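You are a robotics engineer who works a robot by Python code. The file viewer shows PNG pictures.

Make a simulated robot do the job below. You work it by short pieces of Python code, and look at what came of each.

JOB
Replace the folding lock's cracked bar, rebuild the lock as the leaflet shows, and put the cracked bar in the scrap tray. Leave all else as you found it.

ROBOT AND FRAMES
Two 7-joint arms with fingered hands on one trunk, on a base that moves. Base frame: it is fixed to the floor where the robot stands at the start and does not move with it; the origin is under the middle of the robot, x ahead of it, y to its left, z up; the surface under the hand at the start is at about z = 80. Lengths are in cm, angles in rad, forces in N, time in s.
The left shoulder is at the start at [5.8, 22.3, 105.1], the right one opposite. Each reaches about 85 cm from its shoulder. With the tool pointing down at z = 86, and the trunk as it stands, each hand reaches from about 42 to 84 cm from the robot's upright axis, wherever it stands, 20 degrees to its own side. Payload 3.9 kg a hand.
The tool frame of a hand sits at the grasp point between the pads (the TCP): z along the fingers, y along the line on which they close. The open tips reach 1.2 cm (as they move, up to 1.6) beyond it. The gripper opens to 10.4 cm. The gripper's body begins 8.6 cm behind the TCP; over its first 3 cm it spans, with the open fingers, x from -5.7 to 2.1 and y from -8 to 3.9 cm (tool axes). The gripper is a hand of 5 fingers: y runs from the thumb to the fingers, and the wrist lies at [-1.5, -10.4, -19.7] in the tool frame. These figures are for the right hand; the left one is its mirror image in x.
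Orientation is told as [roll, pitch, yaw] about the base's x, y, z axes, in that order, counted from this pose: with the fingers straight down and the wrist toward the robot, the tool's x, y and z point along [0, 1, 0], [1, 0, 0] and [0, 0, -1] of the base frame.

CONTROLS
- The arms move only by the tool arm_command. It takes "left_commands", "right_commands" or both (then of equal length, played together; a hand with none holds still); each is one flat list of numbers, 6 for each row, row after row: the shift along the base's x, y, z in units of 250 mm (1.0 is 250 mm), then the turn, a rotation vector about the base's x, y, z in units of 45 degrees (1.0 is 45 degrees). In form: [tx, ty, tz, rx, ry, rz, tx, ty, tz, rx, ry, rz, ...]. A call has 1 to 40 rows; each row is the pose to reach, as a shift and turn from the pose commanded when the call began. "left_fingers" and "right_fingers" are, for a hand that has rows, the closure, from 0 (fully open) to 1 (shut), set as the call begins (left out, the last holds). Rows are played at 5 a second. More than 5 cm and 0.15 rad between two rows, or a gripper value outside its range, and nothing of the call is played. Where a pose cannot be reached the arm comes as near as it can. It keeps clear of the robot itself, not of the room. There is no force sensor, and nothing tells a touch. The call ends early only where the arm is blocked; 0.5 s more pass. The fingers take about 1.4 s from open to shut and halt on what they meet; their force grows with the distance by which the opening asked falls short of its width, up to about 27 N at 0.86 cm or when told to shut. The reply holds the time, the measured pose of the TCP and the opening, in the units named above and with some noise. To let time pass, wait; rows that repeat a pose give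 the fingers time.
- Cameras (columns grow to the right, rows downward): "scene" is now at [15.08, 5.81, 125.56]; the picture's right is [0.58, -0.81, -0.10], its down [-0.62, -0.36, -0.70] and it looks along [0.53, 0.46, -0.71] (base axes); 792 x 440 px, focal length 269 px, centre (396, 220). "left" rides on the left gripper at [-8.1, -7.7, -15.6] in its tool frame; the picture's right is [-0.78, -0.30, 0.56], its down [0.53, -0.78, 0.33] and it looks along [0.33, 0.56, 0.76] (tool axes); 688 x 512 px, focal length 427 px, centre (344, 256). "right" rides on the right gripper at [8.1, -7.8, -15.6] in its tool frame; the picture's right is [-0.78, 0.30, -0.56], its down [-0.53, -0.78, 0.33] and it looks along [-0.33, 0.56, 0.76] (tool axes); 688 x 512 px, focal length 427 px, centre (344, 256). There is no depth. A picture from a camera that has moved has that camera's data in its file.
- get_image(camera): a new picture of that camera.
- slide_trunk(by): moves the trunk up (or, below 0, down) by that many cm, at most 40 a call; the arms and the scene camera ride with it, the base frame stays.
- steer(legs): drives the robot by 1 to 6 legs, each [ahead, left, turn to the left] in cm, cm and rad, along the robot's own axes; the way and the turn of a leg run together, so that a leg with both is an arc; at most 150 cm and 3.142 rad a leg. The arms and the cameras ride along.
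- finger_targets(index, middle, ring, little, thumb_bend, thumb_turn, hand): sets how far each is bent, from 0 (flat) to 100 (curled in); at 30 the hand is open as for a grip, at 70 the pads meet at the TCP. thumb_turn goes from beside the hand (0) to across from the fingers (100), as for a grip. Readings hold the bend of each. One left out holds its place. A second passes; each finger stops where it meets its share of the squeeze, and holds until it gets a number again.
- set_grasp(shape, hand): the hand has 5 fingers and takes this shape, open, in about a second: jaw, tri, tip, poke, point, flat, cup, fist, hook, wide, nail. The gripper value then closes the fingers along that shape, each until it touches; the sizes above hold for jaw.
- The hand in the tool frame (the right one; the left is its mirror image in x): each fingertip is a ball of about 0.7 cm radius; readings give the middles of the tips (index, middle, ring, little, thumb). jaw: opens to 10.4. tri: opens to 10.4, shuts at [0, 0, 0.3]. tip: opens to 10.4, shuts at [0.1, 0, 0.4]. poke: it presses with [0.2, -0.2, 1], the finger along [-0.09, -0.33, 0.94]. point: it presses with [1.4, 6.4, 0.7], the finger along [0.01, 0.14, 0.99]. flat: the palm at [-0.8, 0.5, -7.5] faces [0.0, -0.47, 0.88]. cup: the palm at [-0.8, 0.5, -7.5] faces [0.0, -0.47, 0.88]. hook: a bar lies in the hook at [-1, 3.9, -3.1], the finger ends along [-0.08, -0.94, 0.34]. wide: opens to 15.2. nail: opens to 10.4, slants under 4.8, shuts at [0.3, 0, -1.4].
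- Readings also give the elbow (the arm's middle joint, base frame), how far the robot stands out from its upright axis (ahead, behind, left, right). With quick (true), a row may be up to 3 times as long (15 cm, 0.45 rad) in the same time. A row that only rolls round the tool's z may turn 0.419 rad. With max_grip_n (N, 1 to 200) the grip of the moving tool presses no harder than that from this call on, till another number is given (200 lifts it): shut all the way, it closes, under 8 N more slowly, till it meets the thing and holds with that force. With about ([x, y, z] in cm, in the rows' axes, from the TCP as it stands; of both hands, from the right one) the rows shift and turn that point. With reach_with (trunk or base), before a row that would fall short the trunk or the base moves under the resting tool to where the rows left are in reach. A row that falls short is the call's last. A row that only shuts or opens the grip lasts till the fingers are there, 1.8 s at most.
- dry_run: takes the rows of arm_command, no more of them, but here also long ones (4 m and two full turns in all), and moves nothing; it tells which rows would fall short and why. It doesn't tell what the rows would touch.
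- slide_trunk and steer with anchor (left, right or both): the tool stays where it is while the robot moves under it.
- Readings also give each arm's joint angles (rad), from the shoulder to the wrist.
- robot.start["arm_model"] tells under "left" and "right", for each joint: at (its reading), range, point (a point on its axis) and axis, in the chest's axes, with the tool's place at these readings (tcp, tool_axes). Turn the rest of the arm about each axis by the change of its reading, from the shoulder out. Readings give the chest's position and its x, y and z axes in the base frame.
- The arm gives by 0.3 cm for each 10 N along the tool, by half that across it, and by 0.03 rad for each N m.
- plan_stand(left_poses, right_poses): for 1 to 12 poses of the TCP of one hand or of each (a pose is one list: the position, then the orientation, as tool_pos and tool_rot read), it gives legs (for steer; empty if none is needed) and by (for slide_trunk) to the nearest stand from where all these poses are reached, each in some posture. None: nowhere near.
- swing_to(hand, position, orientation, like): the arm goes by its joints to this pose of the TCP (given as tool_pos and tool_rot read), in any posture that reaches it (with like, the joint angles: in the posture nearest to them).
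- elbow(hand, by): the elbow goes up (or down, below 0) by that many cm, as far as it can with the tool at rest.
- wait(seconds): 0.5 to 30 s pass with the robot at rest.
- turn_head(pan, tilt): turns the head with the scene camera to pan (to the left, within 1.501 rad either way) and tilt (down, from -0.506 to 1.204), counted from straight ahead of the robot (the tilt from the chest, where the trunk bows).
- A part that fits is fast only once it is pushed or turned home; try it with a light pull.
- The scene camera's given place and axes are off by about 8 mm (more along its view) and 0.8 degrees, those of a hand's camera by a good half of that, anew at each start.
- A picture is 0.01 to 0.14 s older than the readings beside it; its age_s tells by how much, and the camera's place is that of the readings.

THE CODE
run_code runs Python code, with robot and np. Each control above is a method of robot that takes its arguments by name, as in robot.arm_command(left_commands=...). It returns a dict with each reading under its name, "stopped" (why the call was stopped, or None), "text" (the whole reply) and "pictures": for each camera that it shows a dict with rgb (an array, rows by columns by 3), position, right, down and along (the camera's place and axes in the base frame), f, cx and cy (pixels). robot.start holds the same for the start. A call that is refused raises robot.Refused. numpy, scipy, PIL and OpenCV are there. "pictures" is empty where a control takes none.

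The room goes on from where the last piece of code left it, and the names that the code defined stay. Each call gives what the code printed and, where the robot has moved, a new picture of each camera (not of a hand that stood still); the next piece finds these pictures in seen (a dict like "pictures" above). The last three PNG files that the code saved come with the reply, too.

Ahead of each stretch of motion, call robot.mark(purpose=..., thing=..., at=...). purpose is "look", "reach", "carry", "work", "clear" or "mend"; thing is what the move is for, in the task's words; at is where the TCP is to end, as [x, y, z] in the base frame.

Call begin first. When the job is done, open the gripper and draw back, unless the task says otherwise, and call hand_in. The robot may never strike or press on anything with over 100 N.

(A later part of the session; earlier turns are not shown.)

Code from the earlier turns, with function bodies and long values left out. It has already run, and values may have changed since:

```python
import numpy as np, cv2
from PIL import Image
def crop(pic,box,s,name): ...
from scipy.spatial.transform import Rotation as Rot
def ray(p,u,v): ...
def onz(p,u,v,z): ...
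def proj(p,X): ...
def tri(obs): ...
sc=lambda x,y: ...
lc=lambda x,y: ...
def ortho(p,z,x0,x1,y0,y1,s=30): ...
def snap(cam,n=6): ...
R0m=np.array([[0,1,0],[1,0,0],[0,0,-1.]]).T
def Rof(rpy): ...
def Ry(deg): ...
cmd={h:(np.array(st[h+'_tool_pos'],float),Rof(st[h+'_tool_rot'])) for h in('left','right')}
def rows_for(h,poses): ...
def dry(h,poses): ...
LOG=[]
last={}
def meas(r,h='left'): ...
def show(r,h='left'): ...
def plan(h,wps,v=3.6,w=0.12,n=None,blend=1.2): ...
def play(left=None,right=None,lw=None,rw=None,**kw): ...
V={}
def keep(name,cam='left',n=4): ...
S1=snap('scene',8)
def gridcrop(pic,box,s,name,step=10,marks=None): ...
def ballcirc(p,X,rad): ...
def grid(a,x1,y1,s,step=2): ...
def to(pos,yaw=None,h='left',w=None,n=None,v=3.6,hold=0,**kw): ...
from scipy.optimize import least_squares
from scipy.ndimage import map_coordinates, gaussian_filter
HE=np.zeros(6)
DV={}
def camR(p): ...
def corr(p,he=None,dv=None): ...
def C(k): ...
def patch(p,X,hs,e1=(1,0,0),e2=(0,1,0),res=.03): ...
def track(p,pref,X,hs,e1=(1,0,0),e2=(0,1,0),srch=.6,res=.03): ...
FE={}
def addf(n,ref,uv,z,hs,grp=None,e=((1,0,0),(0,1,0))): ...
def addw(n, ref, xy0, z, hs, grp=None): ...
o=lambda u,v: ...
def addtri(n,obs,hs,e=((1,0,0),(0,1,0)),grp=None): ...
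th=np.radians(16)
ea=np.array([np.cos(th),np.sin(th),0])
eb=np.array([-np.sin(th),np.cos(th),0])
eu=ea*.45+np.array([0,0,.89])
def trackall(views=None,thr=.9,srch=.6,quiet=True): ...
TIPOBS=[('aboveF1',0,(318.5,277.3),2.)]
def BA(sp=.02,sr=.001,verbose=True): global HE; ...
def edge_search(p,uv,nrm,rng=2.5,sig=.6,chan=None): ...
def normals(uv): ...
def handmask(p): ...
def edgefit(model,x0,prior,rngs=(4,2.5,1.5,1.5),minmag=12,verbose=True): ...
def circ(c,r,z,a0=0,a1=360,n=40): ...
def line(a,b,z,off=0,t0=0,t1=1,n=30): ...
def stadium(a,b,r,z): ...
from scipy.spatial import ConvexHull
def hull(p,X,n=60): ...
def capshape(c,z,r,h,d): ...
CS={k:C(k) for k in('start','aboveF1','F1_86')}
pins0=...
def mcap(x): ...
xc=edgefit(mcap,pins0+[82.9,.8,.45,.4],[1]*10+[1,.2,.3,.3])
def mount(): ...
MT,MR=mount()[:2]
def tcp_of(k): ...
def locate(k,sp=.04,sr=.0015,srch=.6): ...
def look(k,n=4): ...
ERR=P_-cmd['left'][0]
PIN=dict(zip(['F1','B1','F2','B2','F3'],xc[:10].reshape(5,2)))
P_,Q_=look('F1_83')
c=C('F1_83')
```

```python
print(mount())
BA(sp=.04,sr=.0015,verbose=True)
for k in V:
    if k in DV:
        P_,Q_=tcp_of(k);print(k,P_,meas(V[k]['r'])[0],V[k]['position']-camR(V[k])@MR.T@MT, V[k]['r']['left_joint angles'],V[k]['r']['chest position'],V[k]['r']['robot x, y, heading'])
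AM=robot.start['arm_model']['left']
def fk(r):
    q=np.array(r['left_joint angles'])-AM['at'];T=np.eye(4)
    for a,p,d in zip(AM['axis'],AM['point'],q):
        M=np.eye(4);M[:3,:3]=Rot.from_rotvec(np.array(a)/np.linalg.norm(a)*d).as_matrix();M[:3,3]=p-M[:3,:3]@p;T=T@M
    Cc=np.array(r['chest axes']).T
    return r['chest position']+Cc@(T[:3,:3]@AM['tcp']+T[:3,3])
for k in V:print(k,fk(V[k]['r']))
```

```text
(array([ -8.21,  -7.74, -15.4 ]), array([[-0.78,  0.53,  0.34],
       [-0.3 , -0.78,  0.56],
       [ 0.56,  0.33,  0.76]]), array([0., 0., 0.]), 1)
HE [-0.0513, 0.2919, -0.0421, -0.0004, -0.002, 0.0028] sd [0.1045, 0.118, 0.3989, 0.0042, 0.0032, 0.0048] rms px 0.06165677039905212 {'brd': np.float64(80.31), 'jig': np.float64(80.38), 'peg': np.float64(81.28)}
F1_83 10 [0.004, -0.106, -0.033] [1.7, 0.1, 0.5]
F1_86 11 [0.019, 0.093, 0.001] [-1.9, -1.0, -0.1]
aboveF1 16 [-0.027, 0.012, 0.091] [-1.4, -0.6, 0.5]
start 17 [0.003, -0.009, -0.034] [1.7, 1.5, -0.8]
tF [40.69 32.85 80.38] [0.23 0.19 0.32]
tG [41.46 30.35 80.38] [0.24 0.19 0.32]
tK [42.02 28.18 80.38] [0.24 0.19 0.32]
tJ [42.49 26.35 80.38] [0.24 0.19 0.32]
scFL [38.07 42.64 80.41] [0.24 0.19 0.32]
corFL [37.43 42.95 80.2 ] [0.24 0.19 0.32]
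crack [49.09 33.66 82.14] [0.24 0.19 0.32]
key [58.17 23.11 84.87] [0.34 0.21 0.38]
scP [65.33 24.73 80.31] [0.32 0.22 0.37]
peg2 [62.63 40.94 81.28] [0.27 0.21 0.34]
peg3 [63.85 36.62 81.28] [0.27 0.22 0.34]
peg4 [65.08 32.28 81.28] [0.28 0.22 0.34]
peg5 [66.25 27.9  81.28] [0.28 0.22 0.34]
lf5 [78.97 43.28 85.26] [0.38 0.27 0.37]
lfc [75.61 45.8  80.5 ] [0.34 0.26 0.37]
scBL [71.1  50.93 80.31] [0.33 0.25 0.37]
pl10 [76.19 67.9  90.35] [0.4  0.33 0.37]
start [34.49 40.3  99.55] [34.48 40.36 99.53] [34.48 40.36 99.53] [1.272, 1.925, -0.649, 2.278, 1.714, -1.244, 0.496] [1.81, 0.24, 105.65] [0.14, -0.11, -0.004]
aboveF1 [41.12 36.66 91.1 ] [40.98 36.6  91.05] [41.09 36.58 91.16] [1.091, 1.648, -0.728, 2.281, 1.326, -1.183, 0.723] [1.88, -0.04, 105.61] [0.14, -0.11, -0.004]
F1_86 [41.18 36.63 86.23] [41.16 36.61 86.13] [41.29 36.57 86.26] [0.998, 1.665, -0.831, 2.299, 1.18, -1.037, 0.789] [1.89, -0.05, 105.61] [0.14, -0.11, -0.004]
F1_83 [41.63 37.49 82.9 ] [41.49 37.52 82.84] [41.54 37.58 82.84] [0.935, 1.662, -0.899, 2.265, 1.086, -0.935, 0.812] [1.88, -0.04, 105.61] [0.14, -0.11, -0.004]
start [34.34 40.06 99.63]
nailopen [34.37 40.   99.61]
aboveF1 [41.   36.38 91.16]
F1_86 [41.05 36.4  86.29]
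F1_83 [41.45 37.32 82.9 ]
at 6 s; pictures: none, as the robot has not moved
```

```python
def mount():
    T=[];M=[]
    for k,p in V.items():
        raw=p.get('raw',p);P_,Q_=meas(p['r']);T.append(Q_.T@(raw['position']-P_));M.append(Q_.T@camR(raw))
    return np.mean(T,0),Rot.from_matrix(np.array(M)).mean().as_matrix(),np.std(T,0),len(T)
m=mount();print(m[0],m[2],m[3]);MT,MR=m[:2]
def fuse(p):
    raw=p.setdefault('raw',{a:p[a] for a in('position','right','down','along')})
    P_,Q_=meas(p['r']);Qc=camR(raw)@MR.T;Q=Rot.from_matrix(np.array([Q_,Qc])).mean().as_matrix()
    Pc=raw['position']-Qc@MT;Pf=.65*P_+.35*Pc
    p['position']=Pf+Q@MT;p['right'],p['down'],p['along']=(Q@MR).T;p.pop('_M',None);p['tool']=(Pf,Q)
for p in V.values():fuse(p)
def keep(name,cam='left',n=4):
    p=snap(cam,n);p['r']=last['r'];fuse(p);V[name]=p;return p
def BA(sp=.04,sr=.0012,verbose=False):
    global HE
    fs=[k for k in FE if len(FE[k]['obs'])>1];vs=sorted({v for k in fs for v in FE[k]['obs']});gs=sorted({FE[k]['grp'] for k in fs if FE[k]['grp']})
    x0=np.r_[HE,np.concatenate([DV.get(v,np.zeros(6)) for v in vs]),np.concatenate([FE[k]['X'] for k in fs]),[np.mean([FE[k]['X'][2] for k in fs if FE[k]['grp']==g]) for g in gs]]
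    nv,nf=len(vs),len(fs)
    def un(x): return x[:6],x[6:6+6*nv].reshape(-1,6),x[6+6*nv:6+6*nv+3*nf].reshape(-1,3),x[6+6*nv+3*nf:]
    idx={v:[i for i,k in enumerate(fs) if v in FE[k]['obs']] for v in vs};ob={v:np.array([FE[fs[i]]['obs'][v] for i in idx[v]]) for v in vs}
    Mv=np.array([camR(V[v]) for v in vs]);Pv=np.array([V[v]['position'] for v in vs]);vi=np.concatenate([[j]*len(idx[v]) for j,v in enumerate(vs)]).astype(int);fi=np.concatenate([idx[v] for v in vs]).astype(int);OB=np.concatenate([ob[v] for v in vs])
    gi=[(i,gs.index(FE[k]['grp'])) for i,k in enumerate(fs) if FE[k]['grp']];gi=np.array(gi);lever=-MR.T@MT
    def res(x):
        he,dv,X,gz=un(x);d=dv+he;M2=Mv@Rot.from_rotvec(d[:,3:]).as_matrix();P2=Pv+np.einsum('nij,nj->ni',Mv,d[:,:3])
        c=np.einsum('nji,nj->ni',M2[vi],X[fi]-P2[vi]);uv=c[:,:2]/c[:,2:]*427.2+[344,256]
        out=[((uv-OB)/.15).ravel(),he/[.3,.3,.4,.006,.006,.006],((dv[:,:3]+np.cross(dv[:,3:],lever))/sp).ravel(),(dv[:,3:]/sr).ravel(),(X[gi[:,0],2]-gz[gi[:,1]])/.01]
        for v,i,uv,s in TIPOBS:
            P_,Q_=V[v]['tool'];out.append((proj(corr(V[v],he),P_+Q_@np.array(V[v]['r']['left_fingertips'][i]))-uv)/s)
        for fn in EXTRA: out.append(fn(he,dict(zip(vs,dv)),dict(zip(fs,X)),dict(zip(gs,gz))))
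        return np.concatenate(out)
    s=least_squares(res,x0,loss='soft_l1',f_scale=2,x_scale='jac',max_nfev=30);he,dv,X,gz=un(s.x);HE=he.copy()
    for v,d in zip(vs,dv):DV[v]=d.copy()
    for k,x in zip(fs,X):FE[k]['X']=x.copy()
    sd=np.sqrt(np.diag(np.linalg.pinv(s.jac.T@s.jac)));n=OB.size
    print('HE',np.round(HE,4).tolist(),'sd',np.round(sd[:6],4).tolist(),'rms px',round(np.sqrt(np.mean(s.fun[:n]**2))*.15,3),{g:round(float(z),2) for g,z in zip(gs,gz)})
    if verbose:
        for v in vs:print(v,len(idx[v]),np.round(tcp_of(v)[0]-V[v]['tool'][0],3).tolist(),np.round(DV[v][3:]*1e3,1).tolist())
        for k,x,e in zip(fs,X,un(sd)[2]):print(k,x,e)
EXTRA=[]
def locate(k,sp=.05,sr=.0015,srch=.6):
    trackall([k],srch=srch);fs=[f for f in FE.values() if k in f['obs'] and len(f['obs'])>2];lever=-MR.T@MT
    if fs:
        X=np.array([f['X'] for f in fs]);ob=np.array([f['obs'][k] for f in fs])
        s=least_squares(lambda d:np.r_[((proj(corr(V[k],None,d),X)-ob)/.2).ravel(),(d[:3]+np.cross(d[3:],lever))/sp,d[3:]/sr],np.zeros(6),loss='soft_l1',f_scale=2,x_scale='jac')
        DV[k]=s.x;rms=np.sqrt(np.mean(s.fun[:-6]**2))*.2
    else: rms=0
    P_,Q_=tcp_of(k);print(k,'feat',len(fs),'rms',round(rms,2),'tcp',P_,'rpy',np.round(Rot.from_matrix(Q_@R0m.T).as_euler('xyz'),4).tolist(),'err',P_-cmd['left'][0]);return P_,Q_
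DV.clear();BA(verbose=True)
CS={k:C(k) for k in('start','aboveF1','F1_86','F1_83')}
x0=xc.copy();x0[10]+=FE['crack']['X'][2]-82.31
xc=edgefit(mcap,x0,[1]*10+[1,.2,.3,.3],rngs=(5,4,2.5,1.5,1.5))
P_,Q_=tcp_of('F1_83');print(P_,'cap base in tool',Q_.T@(np.r_[xc[:2],xc[10]]-P_))
```

```text
[ -8.2   -7.69 -15.45] [0.03 0.05 0.07] 5
HE [-0.1328, 0.2199, -0.0467, -0.0005, 0.0008, 0.0056] sd [0.1008, 0.1151, 0.3992, 0.004, 0.0028, 0.005] rms px 0.062 {'brd': 80.22, 'jig': 80.4, 'peg': 81.22}
F1_83 10 [0.053, -0.055, 0.013] [1.2, -0.2, 0.5]
F1_86 11 [-0.084, 0.037, -0.006] [-1.6, -0.4, -0.1]
aboveF1 16 [0.054, 0.066, -0.029] [-0.7, -0.4, 0.4]
start 17 [-0.019, -0.034, 0.011] [1.1, 1.1, -0.6]
tF [40.71 32.84 80.4 ] [0.23 0.19 0.32]
tG [41.46 30.34 80.4 ] [0.24 0.18 0.32]
tK [42.02 28.16 80.4 ] [0.24 0.18 0.32]
tJ [42.48 26.33 80.4 ] [0.24 0.18 0.32]
scFL [38.12 42.66 80.41] [0.23 0.19 0.32]
corFL [37.48 42.97 80.21] [0.23 0.19 0.32]
crack [49.12 33.63 82.12] [0.24 0.19 0.32]
key [58.2  23.03 84.83] [0.34 0.21 0.38]
scP [65.4  24.62 80.22] [0.31 0.22 0.35]
peg2 [62.72 40.87 81.22] [0.26 0.21 0.33]
peg3 [63.93 36.54 81.21] [0.26 0.22 0.33]
peg4 [65.14 32.2  81.22] [0.27 0.22 0.33]
peg5 [66.3  27.8  81.21] [0.28 0.22 0.33]
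lf5 [79.1  43.18 85.15] [0.36 0.28 0.36]
lfc [75.73 45.7  80.39] [0.32 0.26 0.35]
scBL [71.23 50.85 80.22] [0.31 0.25 0.35]
pl10 [76.43 67.86 90.24] [0.37 0.33 0.36]
fit [41.695, 37.263, 54.808, 37.025, 43.579, 30.266, 56.714, 30.031, 45.47, 23.258, 82.78, 0.805, 0.683, 0.361] sd [0.004, 0.004, 0.01, 0.005, 0.005, 0.002, 0.011, 0.003, 0.006, 0.003, 0.009, 0.001, 0.009, 0.018] n 1105 mad px 0.11
[41.54 37.49 82.84] cap base in tool [-0.22  0.15  0.06]
at 6 s; pictures: none, as the robot has not moved
```

```python
def by(d,n=1,h='left',**kw): return to(cmd[h][0]+np.array(d,float),n=n,h=h,**kw)
t0=np.array(last['r']['left_fingertips'][0])
for dz in(.45,.2,.2,.2):
    r=by([0,0,-dz],n=2 if dz>.3 else 1)
    if np.abs(np.array(r['left_fingertips'][0])-t0).max()>.015:break
P_,Q_=look('F1_t')
c=C('F1_t');gridcrop(c,(270,220,420,390),6,'a.png',marks=[(hull(c,capshape(xc[:2],*xc[10:])),(0,255,255))])
print(P_,'cap base in tool',Q_.T@(np.r_[xc[:2],xc[10]]-P_))
```

```text
t 7.2 stopped None pos [41.52 37.37 82.39] err [-0.06 -0.37  0.16] rot [-0.004, -0.001, 0.002] w 2.87 tips [-0.19, 2.13, -1.32] [-0.23, -2.22, -1.57] chest [1.86, -0.05, 105.62]
F1_t feat 11 rms 0.09 tcp [41.57 37.45 82.39] rpy [-0.0037, -0.0022, 0.0005] err [-0.01 -0.29  0.16]
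[41.57 37.45 82.39] cap base in tool [-0.18  0.13 -0.39]
at 8 s; pictures: scene, left, a.png
```

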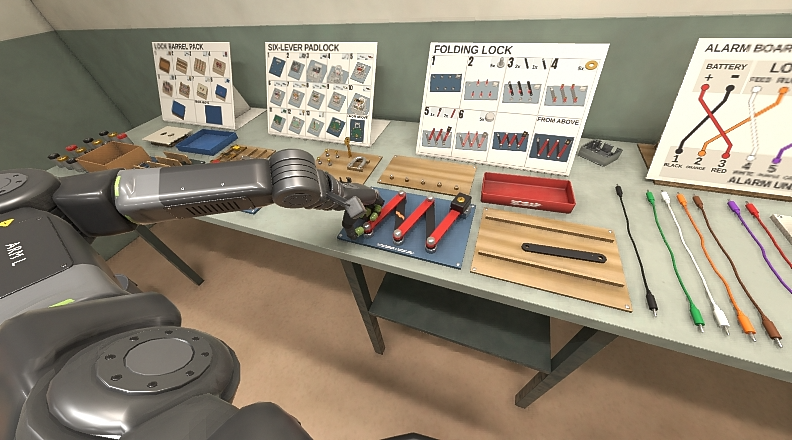

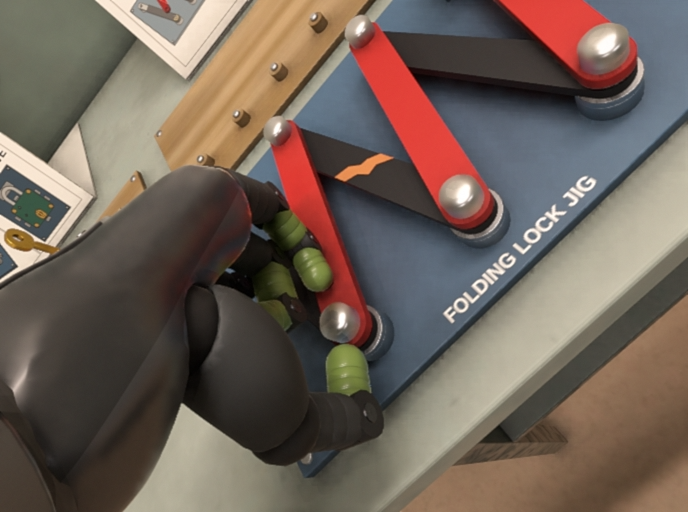

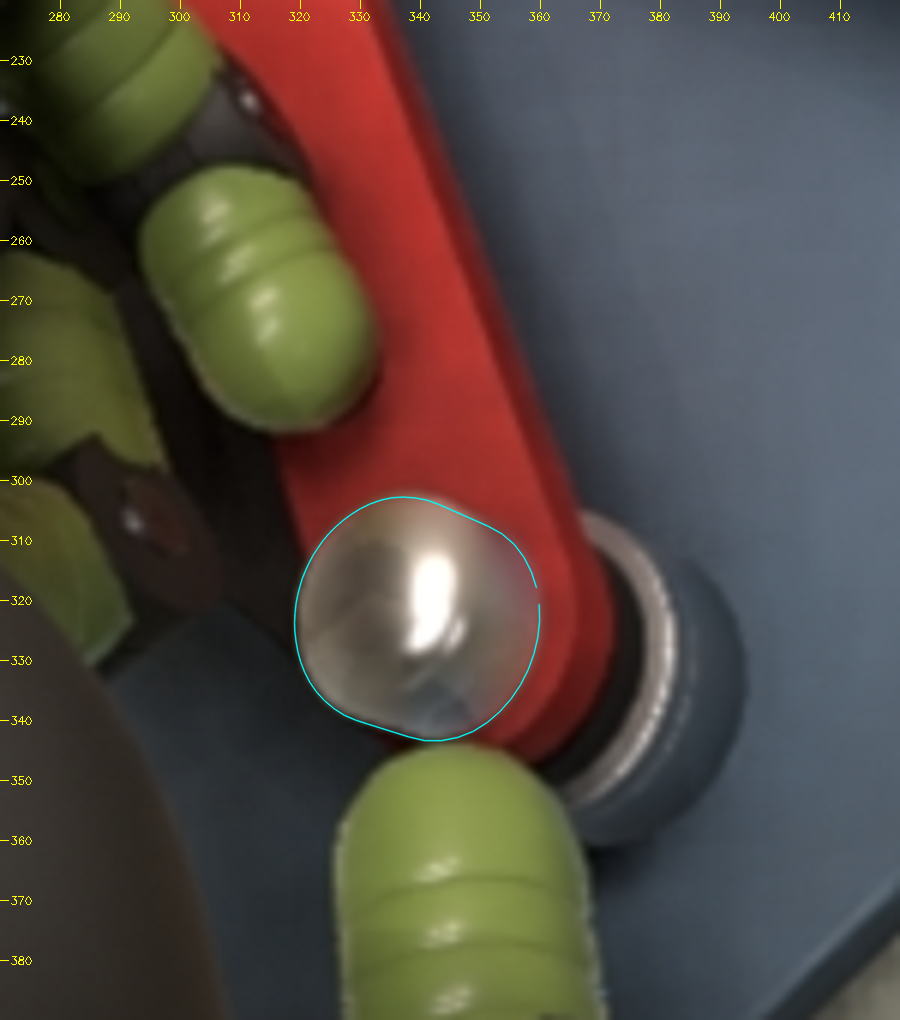

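```python
def shift(k1,k2,box):
    a=V[k1]['rgb'][box[1]:box[3],box[0]:box[2]].astype(np.float32);b=V[k2]['rgb'][box[1]:box[3],box[0]:box[2]].astype(np.float32)
    f=lambda a:cv2.GaussianBlur(a[...,1]-a[...,2],(0,0),.7)
    return cv2.findTransformECC(f(a),f(b),np.eye(2,3,dtype=np.float32),cv2.MOTION_TRANSLATION,(3,100,1e-6),None,1)[1][:,2]
IB=(290,243,338,297);TB=(322,338,375,388)
for k in('aboveF1','F1_86','F1_t'):print(k,shift('F1_83',k,IB),shift('F1_83',k,TB))
print(last['r']['text'])
Image.fromarray(np.hstack([cv2.resize(V[k]['rgb'][240:310,280:350],None,fx=8,fy=8,interpolation=cv2.INTER_CUBIC) for k in('F1_83','F1_t')])).save('a.png')
```

```text
aboveF1 [-0.15  0.45] [0.13 0.17]
F1_86 [0.11 0.14] [ 0.15 -0.05]
F1_t [-0.07 -0.29] [-0.08  0.02]
t: 7.2
left_tool_pos: [41.52, 37.37, 82.39]
left_tool_rot: [-0.004, -0.001, 0.002]
left_grip_width: 2.87
left_shape: nail
left_bend: [71.0, 93.0, 95.0, 96.0, 50.0, 100.0]
left_fingertips: [[-0.19, 2.13, -1.32], [0.89, -0.4, -4.68], [2.51, -0.73, -5.48], [3.77, -0.84, -6.19], [-0.23, -2.22, -1.57]]
left_joint angles: [0.929, 1.658, -0.908, 2.265, 1.065, -0.925, 0.822]
left_elbow: [6.03, 54.86, 106.75]
right_tool_pos: [38.07, -24.12, 99.94]
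right_tool_rot: [-0.001, 0.001, 0.0]
right_grip_width: 10.35
right_shape: jaw
right_bend: [30.0, 30.0, 30.0, 30.0, 30.0, 97.0]
right_fingertips: [[0.56, 5.72, 0.3], [-1.08, 5.9, 0.39], [-2.81, 5.87, -0.02], [-4.29, 5.62, -1.88], [0.01, -5.91, 0.24]]
right_joint angles: [2.164, 1.236, -1.384, 2.403, -1.634, 1.611, -1.981]
right_elbow: [16.9, -52.54, 110.64]
left joints allow a turn about the tool's z of: [3.665, -2.094]
trunk travel left (down, up): [-17.5, 21.6]
robot x, y, heading: [0.14, -0.11, -0.004]
stands out: [47.9, 42.5, 62.0, 59.1]
chest position: [1.86, -0.05, 105.62]
chest axes: [[0.986, 0.0, -0.1666], [0.0, 1.0, -0.0004], [0.1666, 0.0004, 0.986]]
head pan, tilt: [0.627, 0.658]
at 8 s; pictures: a.png
```

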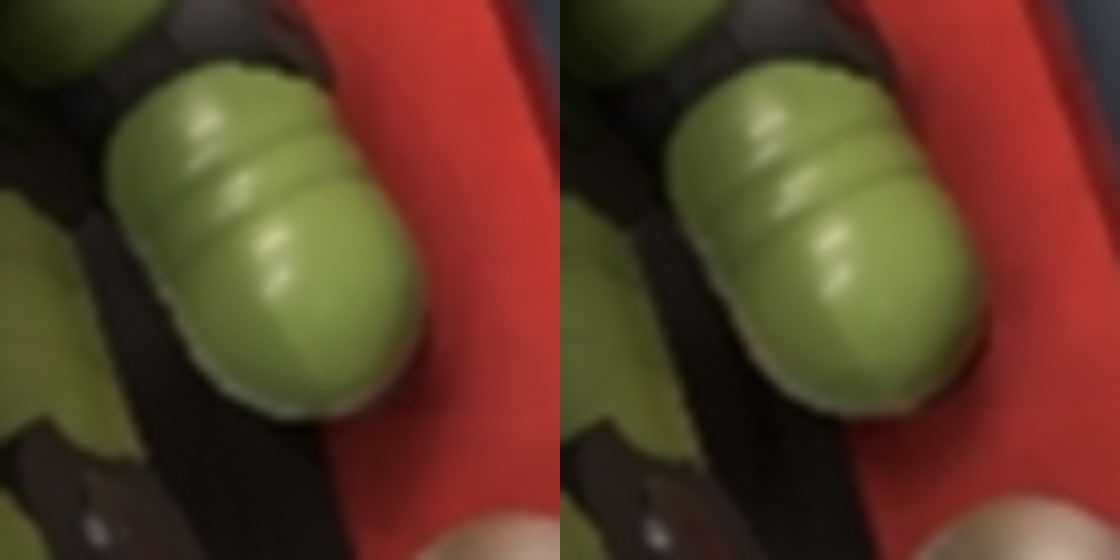

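```python
r=by([0,0,-.2])
P_,Q_=look('F1_t2');print(shift('F1_83','F1_t2',IB),shift('F1_83','F1_t2',TB),r['left_bend'])
print(P_,'cap base in tool',Q_.T@(np.r_[xc[:2],xc[10]]-P_))
c=C('F1_t2');gridcrop(c,(270,220,420,390),6,'a.png',marks=[(hull(c,capshape(xc[:2],*xc[10:])),(0,255,255))])
```

```text
t 8.3 stopped None pos [41.47 37.36 82.37] err [-0.11 -0.38  0.34] rot [-0.004, -0.006, 0.003] w 2.87 tips [-0.19, 2.13, -1.32] [-0.23, -2.22, -1.57] chest [1.85, -0.09, 105.62]
F1_t2 feat 12 rms 0.66 tcp [41.52 37.43 82.38] rpy [-0.003, -0.0055, 0.0006] err [-0.06 -0.3   0.36]
[-0.54  0.13] [-0.12 -0.02] [71.0, 93.0, 95.0, 96.0, 50.0, 100.0]
[41.52 37.43 82.38] cap base in tool [-0.17  0.18 -0.39]
at 8 s; pictures: scene, a.png
```

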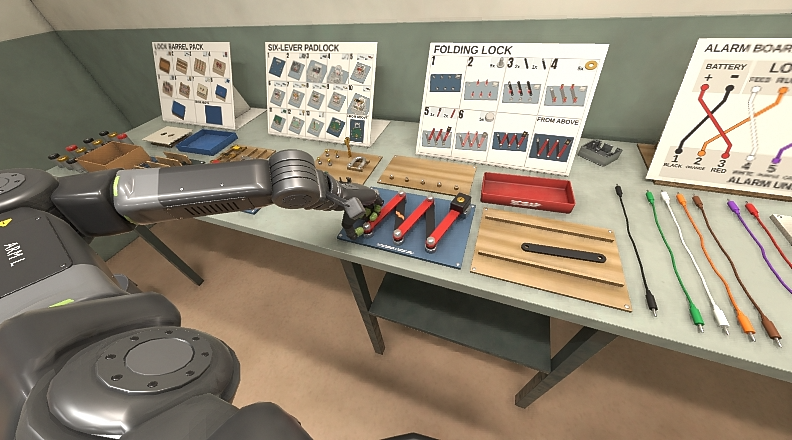

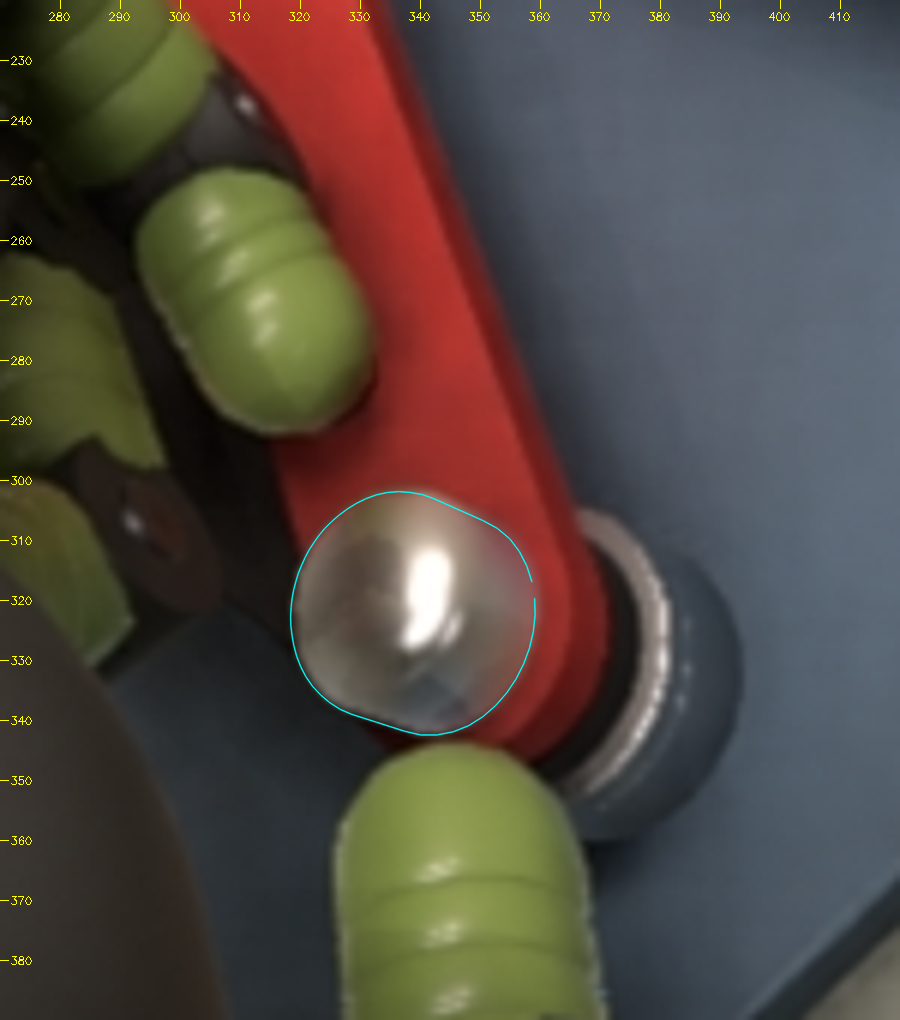

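```python
r=by([0,0,.17],w=0,max_grip_n=15)
P_,Q_=look('F1_g');print(r['left_bend'])
print(P_,'cap base in tool',Q_.T@(np.r_[xc[:2],xc[10]]-P_))
c=C('F1_g');gridcrop(c,(270,220,420,390),6,'a.png',marks=[(hull(c,capshape(xc[:2],*xc[10:])),(0,255,255))])
```

```text
t 9.1 stopped None pos [41.52 37.59 82.53] err [-0.06 -0.15  0.33] rot [-0.004, -0.004, 0.001] w 2.2 tips [-0.31, 1.66, -1.38] [-0.29, -1.96, -1.51] chest [1.86, -0.07, 105.61]
F1_g feat 12 rms 0.68 tcp [41.59 37.55 82.42] rpy [-0.003, -0.0042, 0.0003] err [ 0.01 -0.18  0.22]
[72.0, 94.0, 95.0, 96.0, 50.0, 100.0]
[41.59 37.55 82.42] cap base in tool [-0.29  0.11 -0.36]
at 10 s; pictures: scene, left, a.png
```

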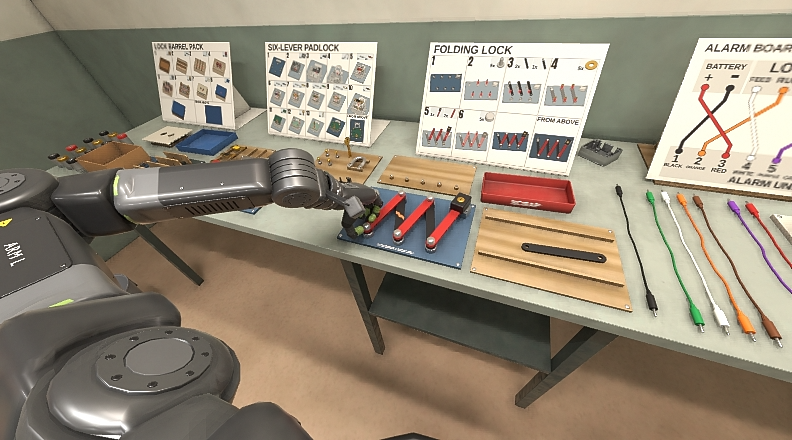

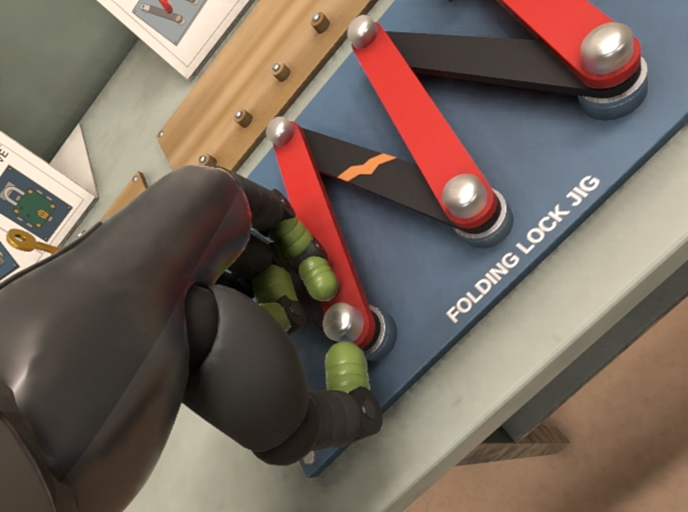

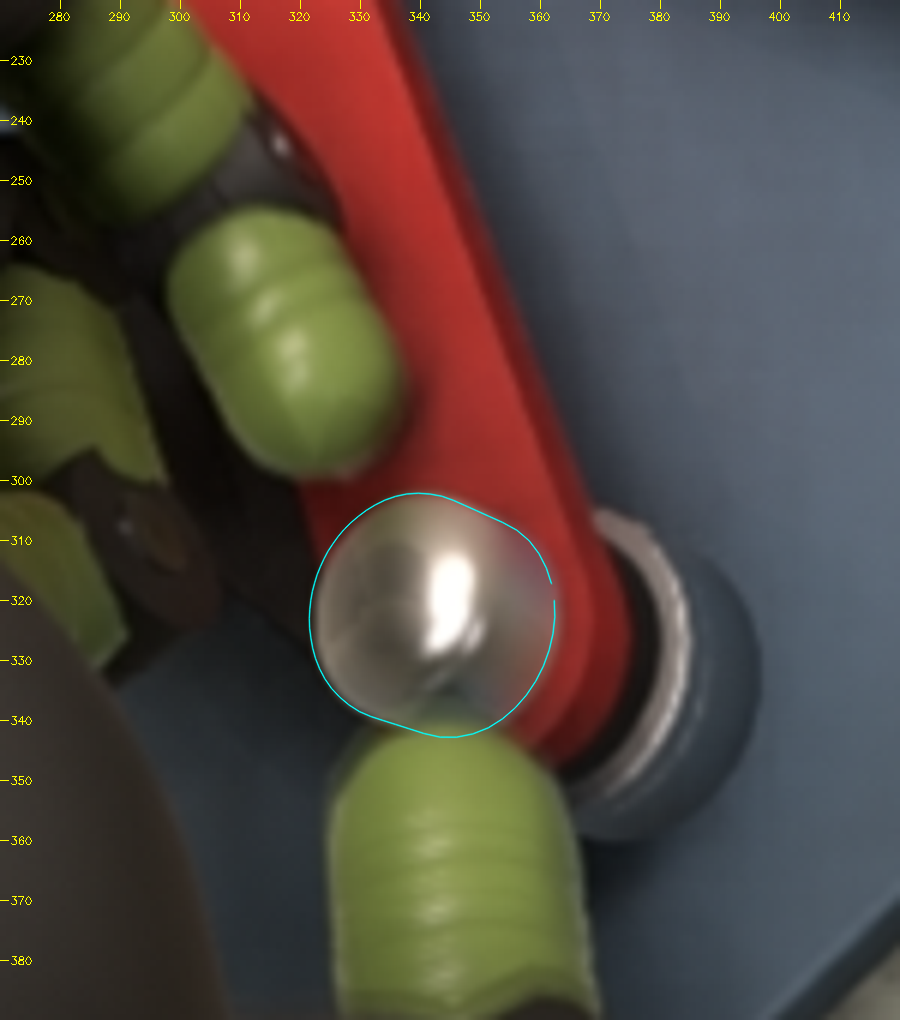

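```python
P_,Q_=look('F1_g')
c=C('F1_g');gridcrop(c,(270,220,420,390),6,'a.png',marks=[(hull(c,capshape(xc[:2],*xc[10:])),(0,255,255))])
print({k:np.round(f['obs']['F1_g']-proj(c,f['X']),1).tolist() for k,f in FE.items() if 'F1_g' in f['obs']})
```

```text
F1_g feat 11 rms 0.71 tcp [41.51 37.57 82.28] rpy [-0.0036, -0.0012, 0.0007] err [-0.07 -0.17  0.09]
{'tF': [0.1, -0.1], 'tG': [-0.1, -0.1], 'tK': [-0.0, -0.1], 'tJ': [-0.1, 0.1], 'corFL': [-0.2, 0.4], 'crack': [0.1, 0.0], 'peg2': [0.1, -0.1], 'peg3': [0.0, -0.2], 'peg1': [3.3, 0.3], 'lfc': [-0.1, 0.1], 'scBL': [-0.2, -0.2]}
at 10 s; pictures: a.png
```

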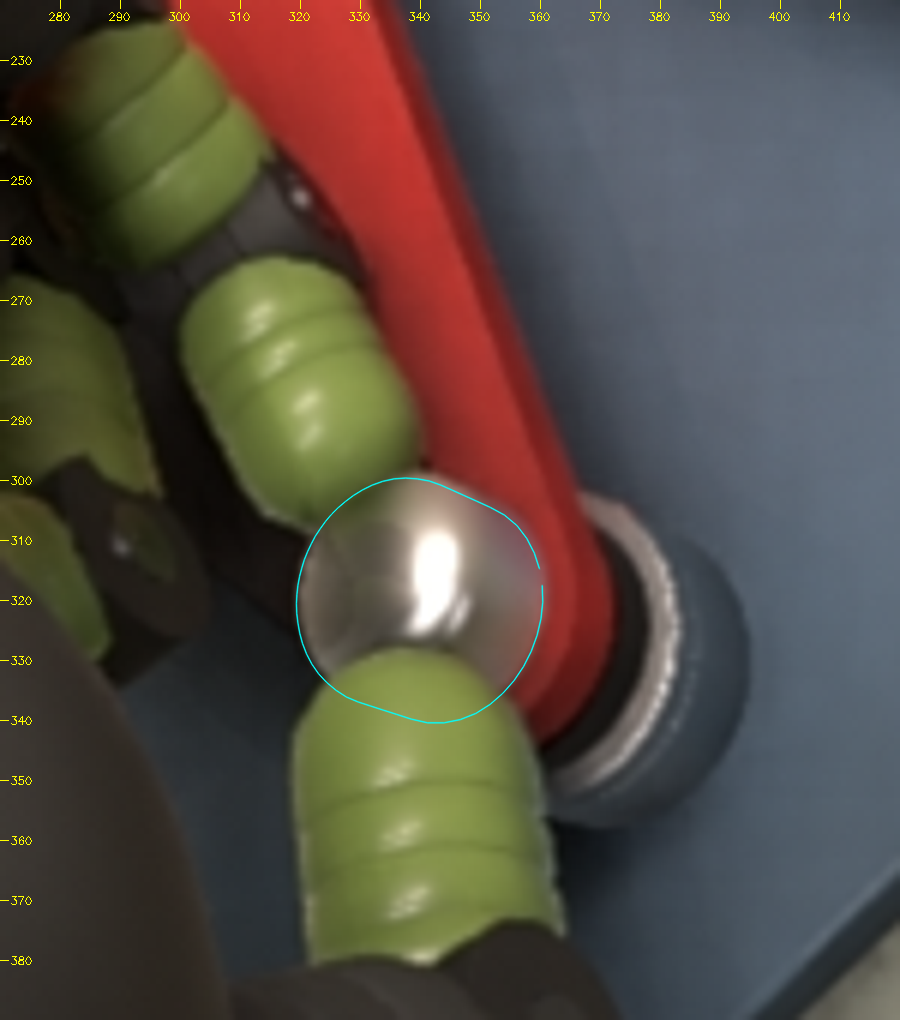

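```python
FE['peg1']['gone']=True;FE['peg1']['obs']={}
robot.mark(purpose='work',thing='cap on the front pin of the first red bar: pull it off',at=[41.55,37.55,84.5])
r=by([0,0,.6],n=3)
P_,Q_=look('F1_p');print(r['left_bend'])
c=C('F1_p');gridcrop(c,(270,220,420,390),6,'a.png',marks=[(hull(c,capshape(xc[:2],*xc[10:])),(0,255,255)),(proj(c,stadium(xc[:2],xc[2:4],1.0,xc[10])),(255,255,0))])
```

```text
t 11.4 stopped None pos [41.4  37.51 82.86] err [-0.18 -0.23  0.06] rot [-0.004, 0.003, 0.0] w 0.97 tips [-0.25, 1.11, -1.4] [-0.29, -1.33, -1.47] chest [1.89, -0.04, 105.61]
F1_p feat 11 rms 0.08 tcp [41.45 37.52 82.78] rpy [-0.0036, 0.0016, -0.0002] err [-0.13 -0.22 -0.01]
[74.0, 100.0, 100.0, 100.0, 50.0, 100.0]
at 11 s; pictures: scene, left, a.png
```

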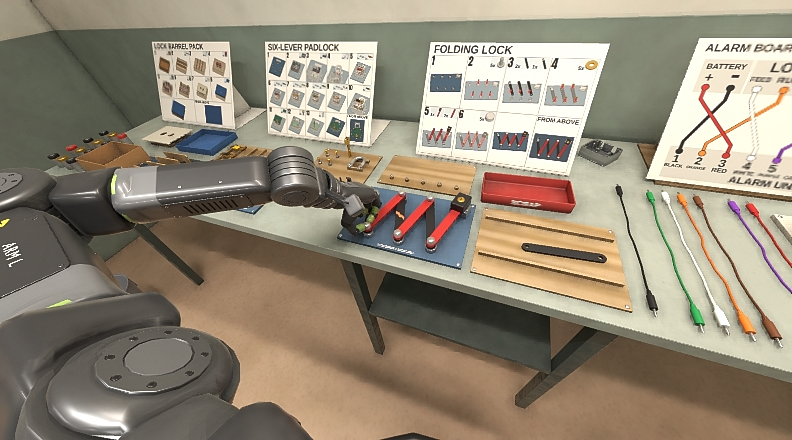

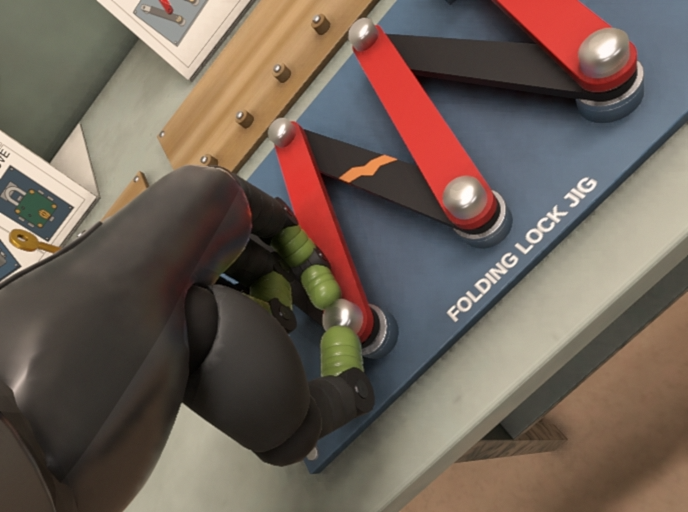

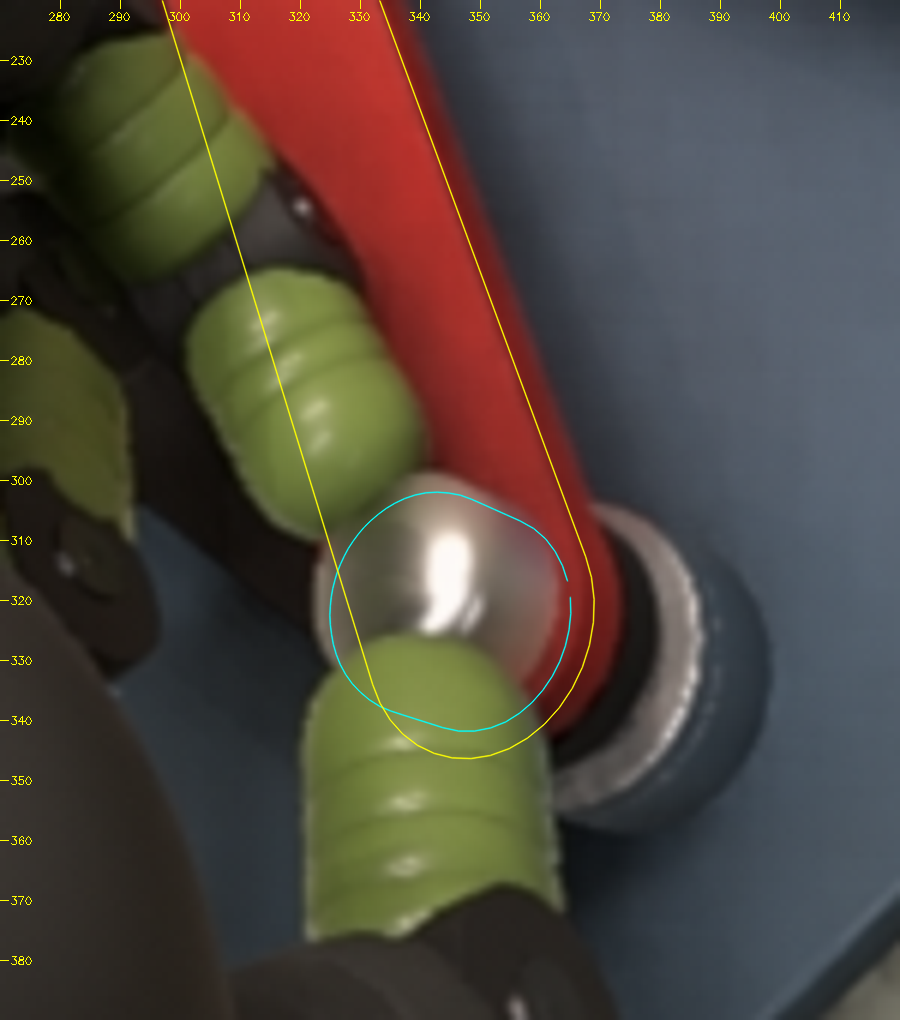

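```python
def warp_to(k_from,k_to,z):
    a,b=C(k_from),C(k_to);u,v=np.meshgrid(np.arange(688)+.5,np.arange(512)+.5)
    d=b['along']+b['right']*((u-344)/b['f'])[...,None]+b['down']*((v-256)/b['f'])[...,None]
    X=b['position']+d*((z-b['position'][2])/d[...,2])[...,None];uv=proj(a,X).astype(np.float32)
    return cv2.remap(a['rgb'],uv[...,0]-.5,uv[...,1]-.5,cv2.INTER_CUBIC)
A=warp_to('F1_83','F1_p',82.3);B=V['F1_p']['rgb']
up=lambda a,box,s:cv2.resize(a[box[1]:box[3],box[0]:box[2]],None,fx=s,fy=s,interpolation=cv2.INTER_CUBIC)
gam=lambda a,g=.6:(255*(a/255.)**g).astype(np.uint8)
Image.fromarray(gam(np.hstack([up(A,(305,270,410,370),7),up(B,(305,270,410,370),7)]))).save('a.png')
D=np.clip(128+2*(B.astype(int)-A),0,255).astype(np.uint8)
Image.fromarray(up(D,(240,0,688,380),2.8)).save('b.png')
S2=snap('scene',8);Image.fromarray(np.hstack([up(S1['rgb'],(335,185,405,250),10),up(S2['rgb'],(335,185,405,250),10)])).save('c.png')
```

```text
at 11 s; pictures: a.png, b.png, c.png
```

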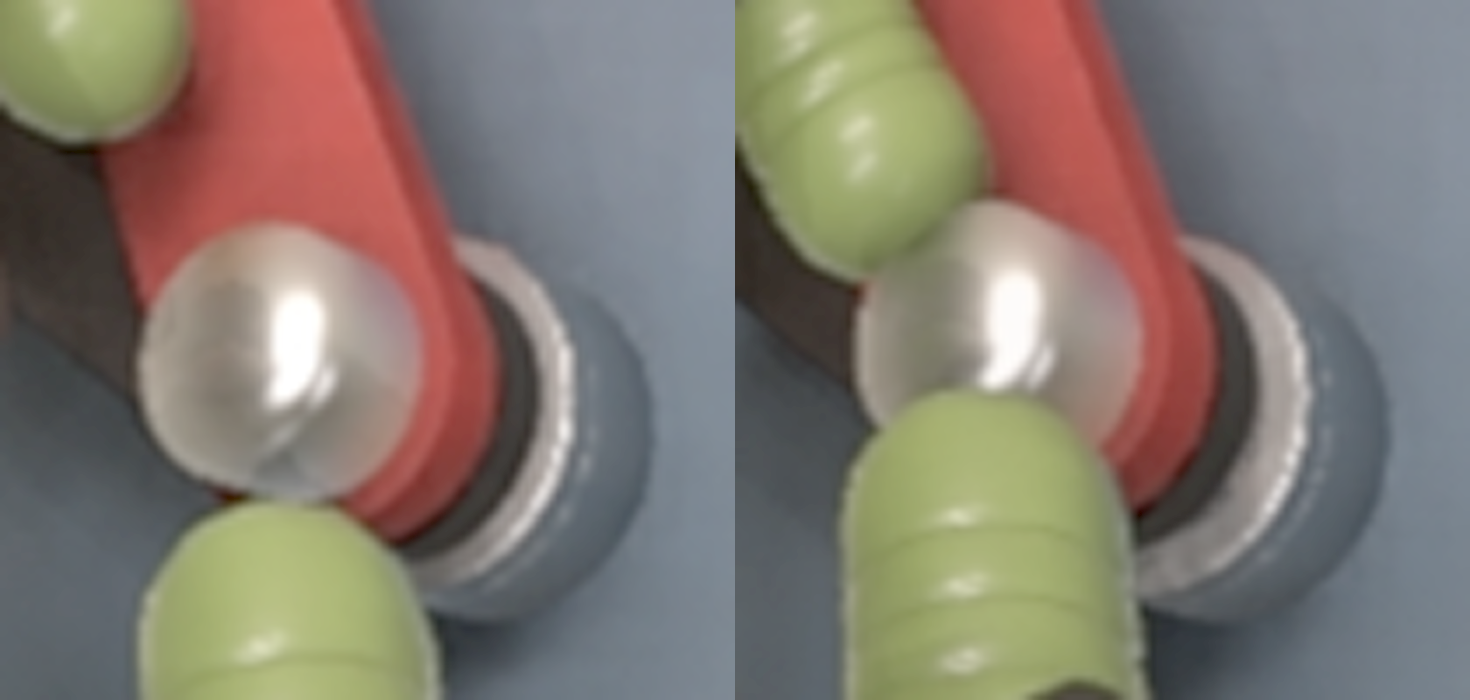

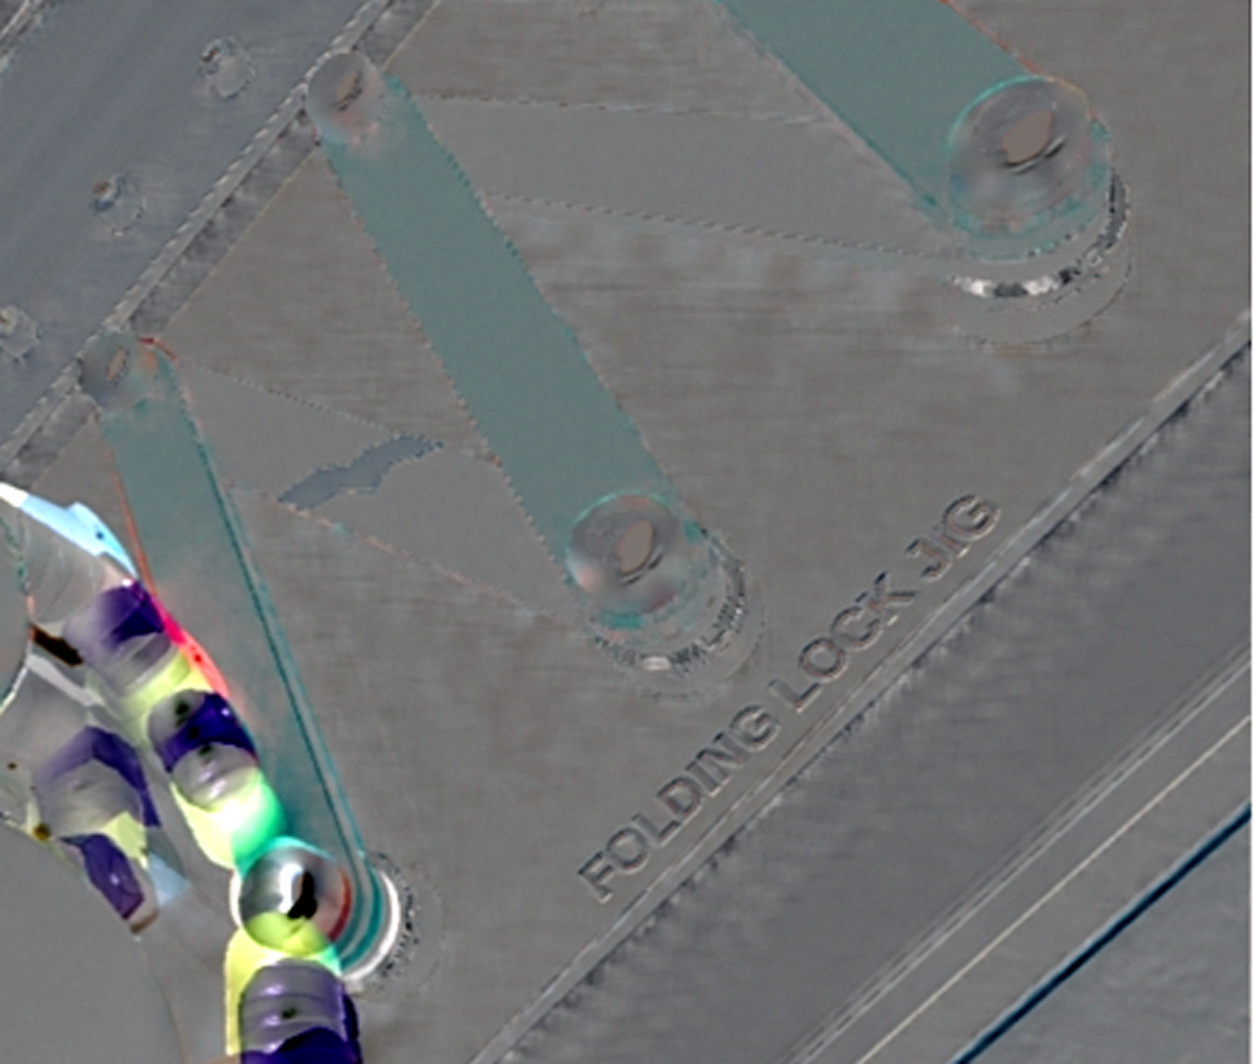

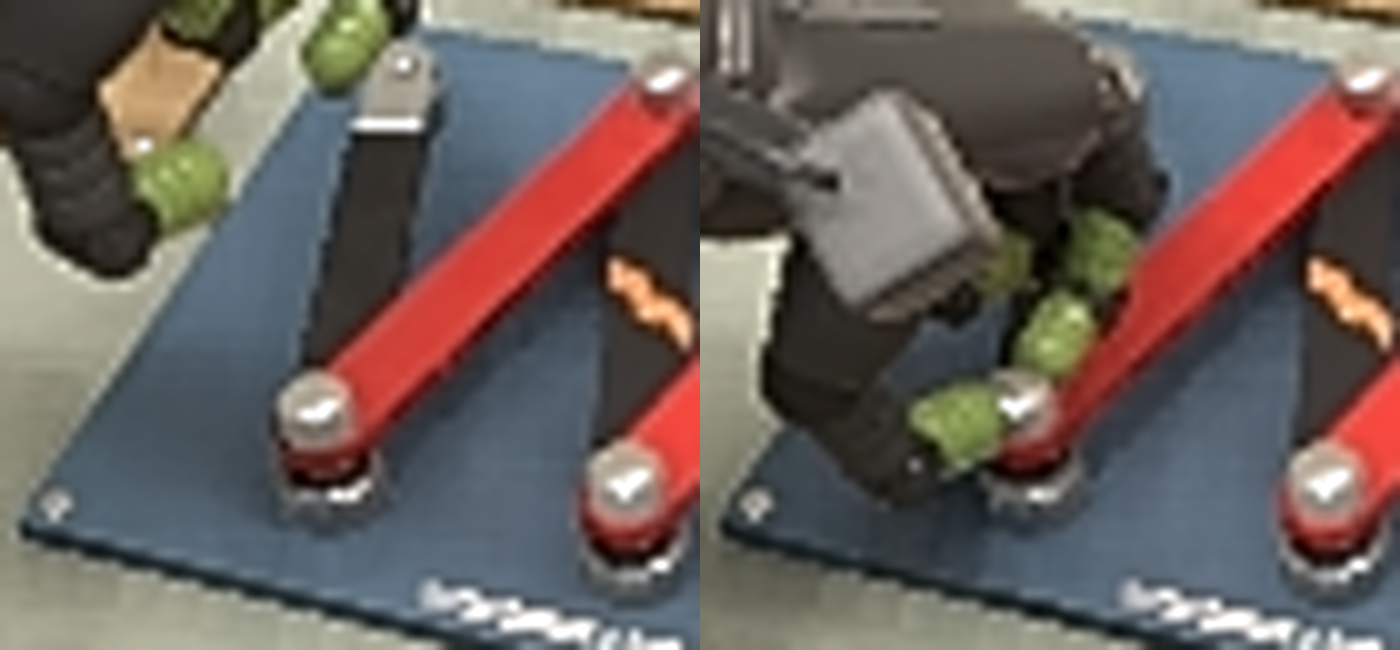

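```python
Image.fromarray(np.vstack([up(V['start']['rgb'],(200,0,420,120),5),up(V['aboveF1']['rgb'],(140,0,360,120),5)])).save('a.png')
Image.fromarray(up(S2['rgb'],(420,50,605,165),7)).save('b.png')
def Rr(yaw,tilt): # yaw about z, then fingers lifted forward by tilt
    Q=Ry(yaw);return Rot.from_rotvec(-Q[:,0]*np.radians(tilt)).as_matrix()@Q
for shape,tip in(('point',[1.4,6.4,.7]),('poke',[.2,-.2,1])):
  for yaw,tilt in((90,30),(70,30),(70,20),(60,30),(90,45),(70,45)):
    Q=Rr(yaw,tilt);Pp=np.array([48.6,37.15,82.8])-Q@tip
    print(shape,yaw,tilt,'z',Q[:,2],'tcp',Pp,'wrist',Pp+Q@[-1.5,-10.4,-19.7],'cam',Pp+Q@[8.1,-7.8,-15.6],dry('right',[([42,0,98],Rr(yaw/2,tilt/2)),(Pp+[0,-3,5],Q),(Pp,Q)]).split('\n')[0])
```

```text
point 90 30 z [ 0.    0.5  -0.87] tcp [50.   31.26 80.21] wrist [51.5  12.4  92.07] cam [41.9  16.7  89.82] every row is in reach
point 70 30 z [ 0.17  0.47 -0.87] tcp [47.9  31.13 80.21] wrist [42.86 12.9  92.07] cam [35.31 20.23 89.82] every row is in reach
point 70 20 z [ 0.12  0.32 -0.94] tcp [47.78 30.79 81.27] wrist [43.54 14.77 96.22] cam [35.83 21.66 93.26] every row is in reach
point 60 30 z [ 0.25  0.43 -0.87] tcp [46.87 31.35 80.21] wrist [38.74 14.27 92.07] cam [32.57 22.79 89.82] every row is in reach
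point 90 45 z [ 0.    0.71 -0.71] tcp [50.   32.13 78.77] wrist [51.5  10.85 85.35] cam [41.9  15.58 84.28] every row is in reach
point 70 45 z [ 0.24  0.66 -0.71] tcp [48.2  31.95 78.77] wrist [42.33 11.44 85.35] cam [34.93 19.18 84.28] every row is in reach
poke 90 30 z [ 0.    0.5  -0.87] tcp [48.8  36.82 83.77] wrist [50.3  17.97 95.63] cam [40.7  22.27 93.38] right hand would fall short: row 2, 3 (row 2: the arm would meet the robot's body; short by 1.6 cm and 0.035 rad; another posture of the arm reaches the last pose; with reach_with the robot looks for a place from which the rows are in reach)
poke 70 30 z [ 0.17  0.47 -0.87] tcp [48.68 36.77 83.77] wrist [43.64 18.54 95.63] cam [36.09 25.87 93.38] every row is in reach
poke 70 20 z [ 0.12  0.32 -0.94] tcp [48.74 36.94 83.81] wrist [44.5  20.91 98.76] cam [36.79 27.81 95.8 ] every row is in reach
poke 60 30 z [ 0.25  0.43 -0.87] tcp [48.61 36.77 83.77] wrist [40.48 19.69 95.63] cam [34.32 28.21 93.38] every row is in reach
poke 90 45 z [ 0.    0.71 -0.71] tcp [48.8  36.58 83.65] wrist [50.3  15.3  90.22] cam [40.7  20.04 89.16] every row is in reach
poke 70 45 z [ 0.24  0.66 -0.71] tcp [48.59 36.55 83.65] wrist [42.72 16.04 90.22] cam [35.32 23.77 89.16] every row is in reach
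at 11 s; pictures: scene, a.png, b.png
```

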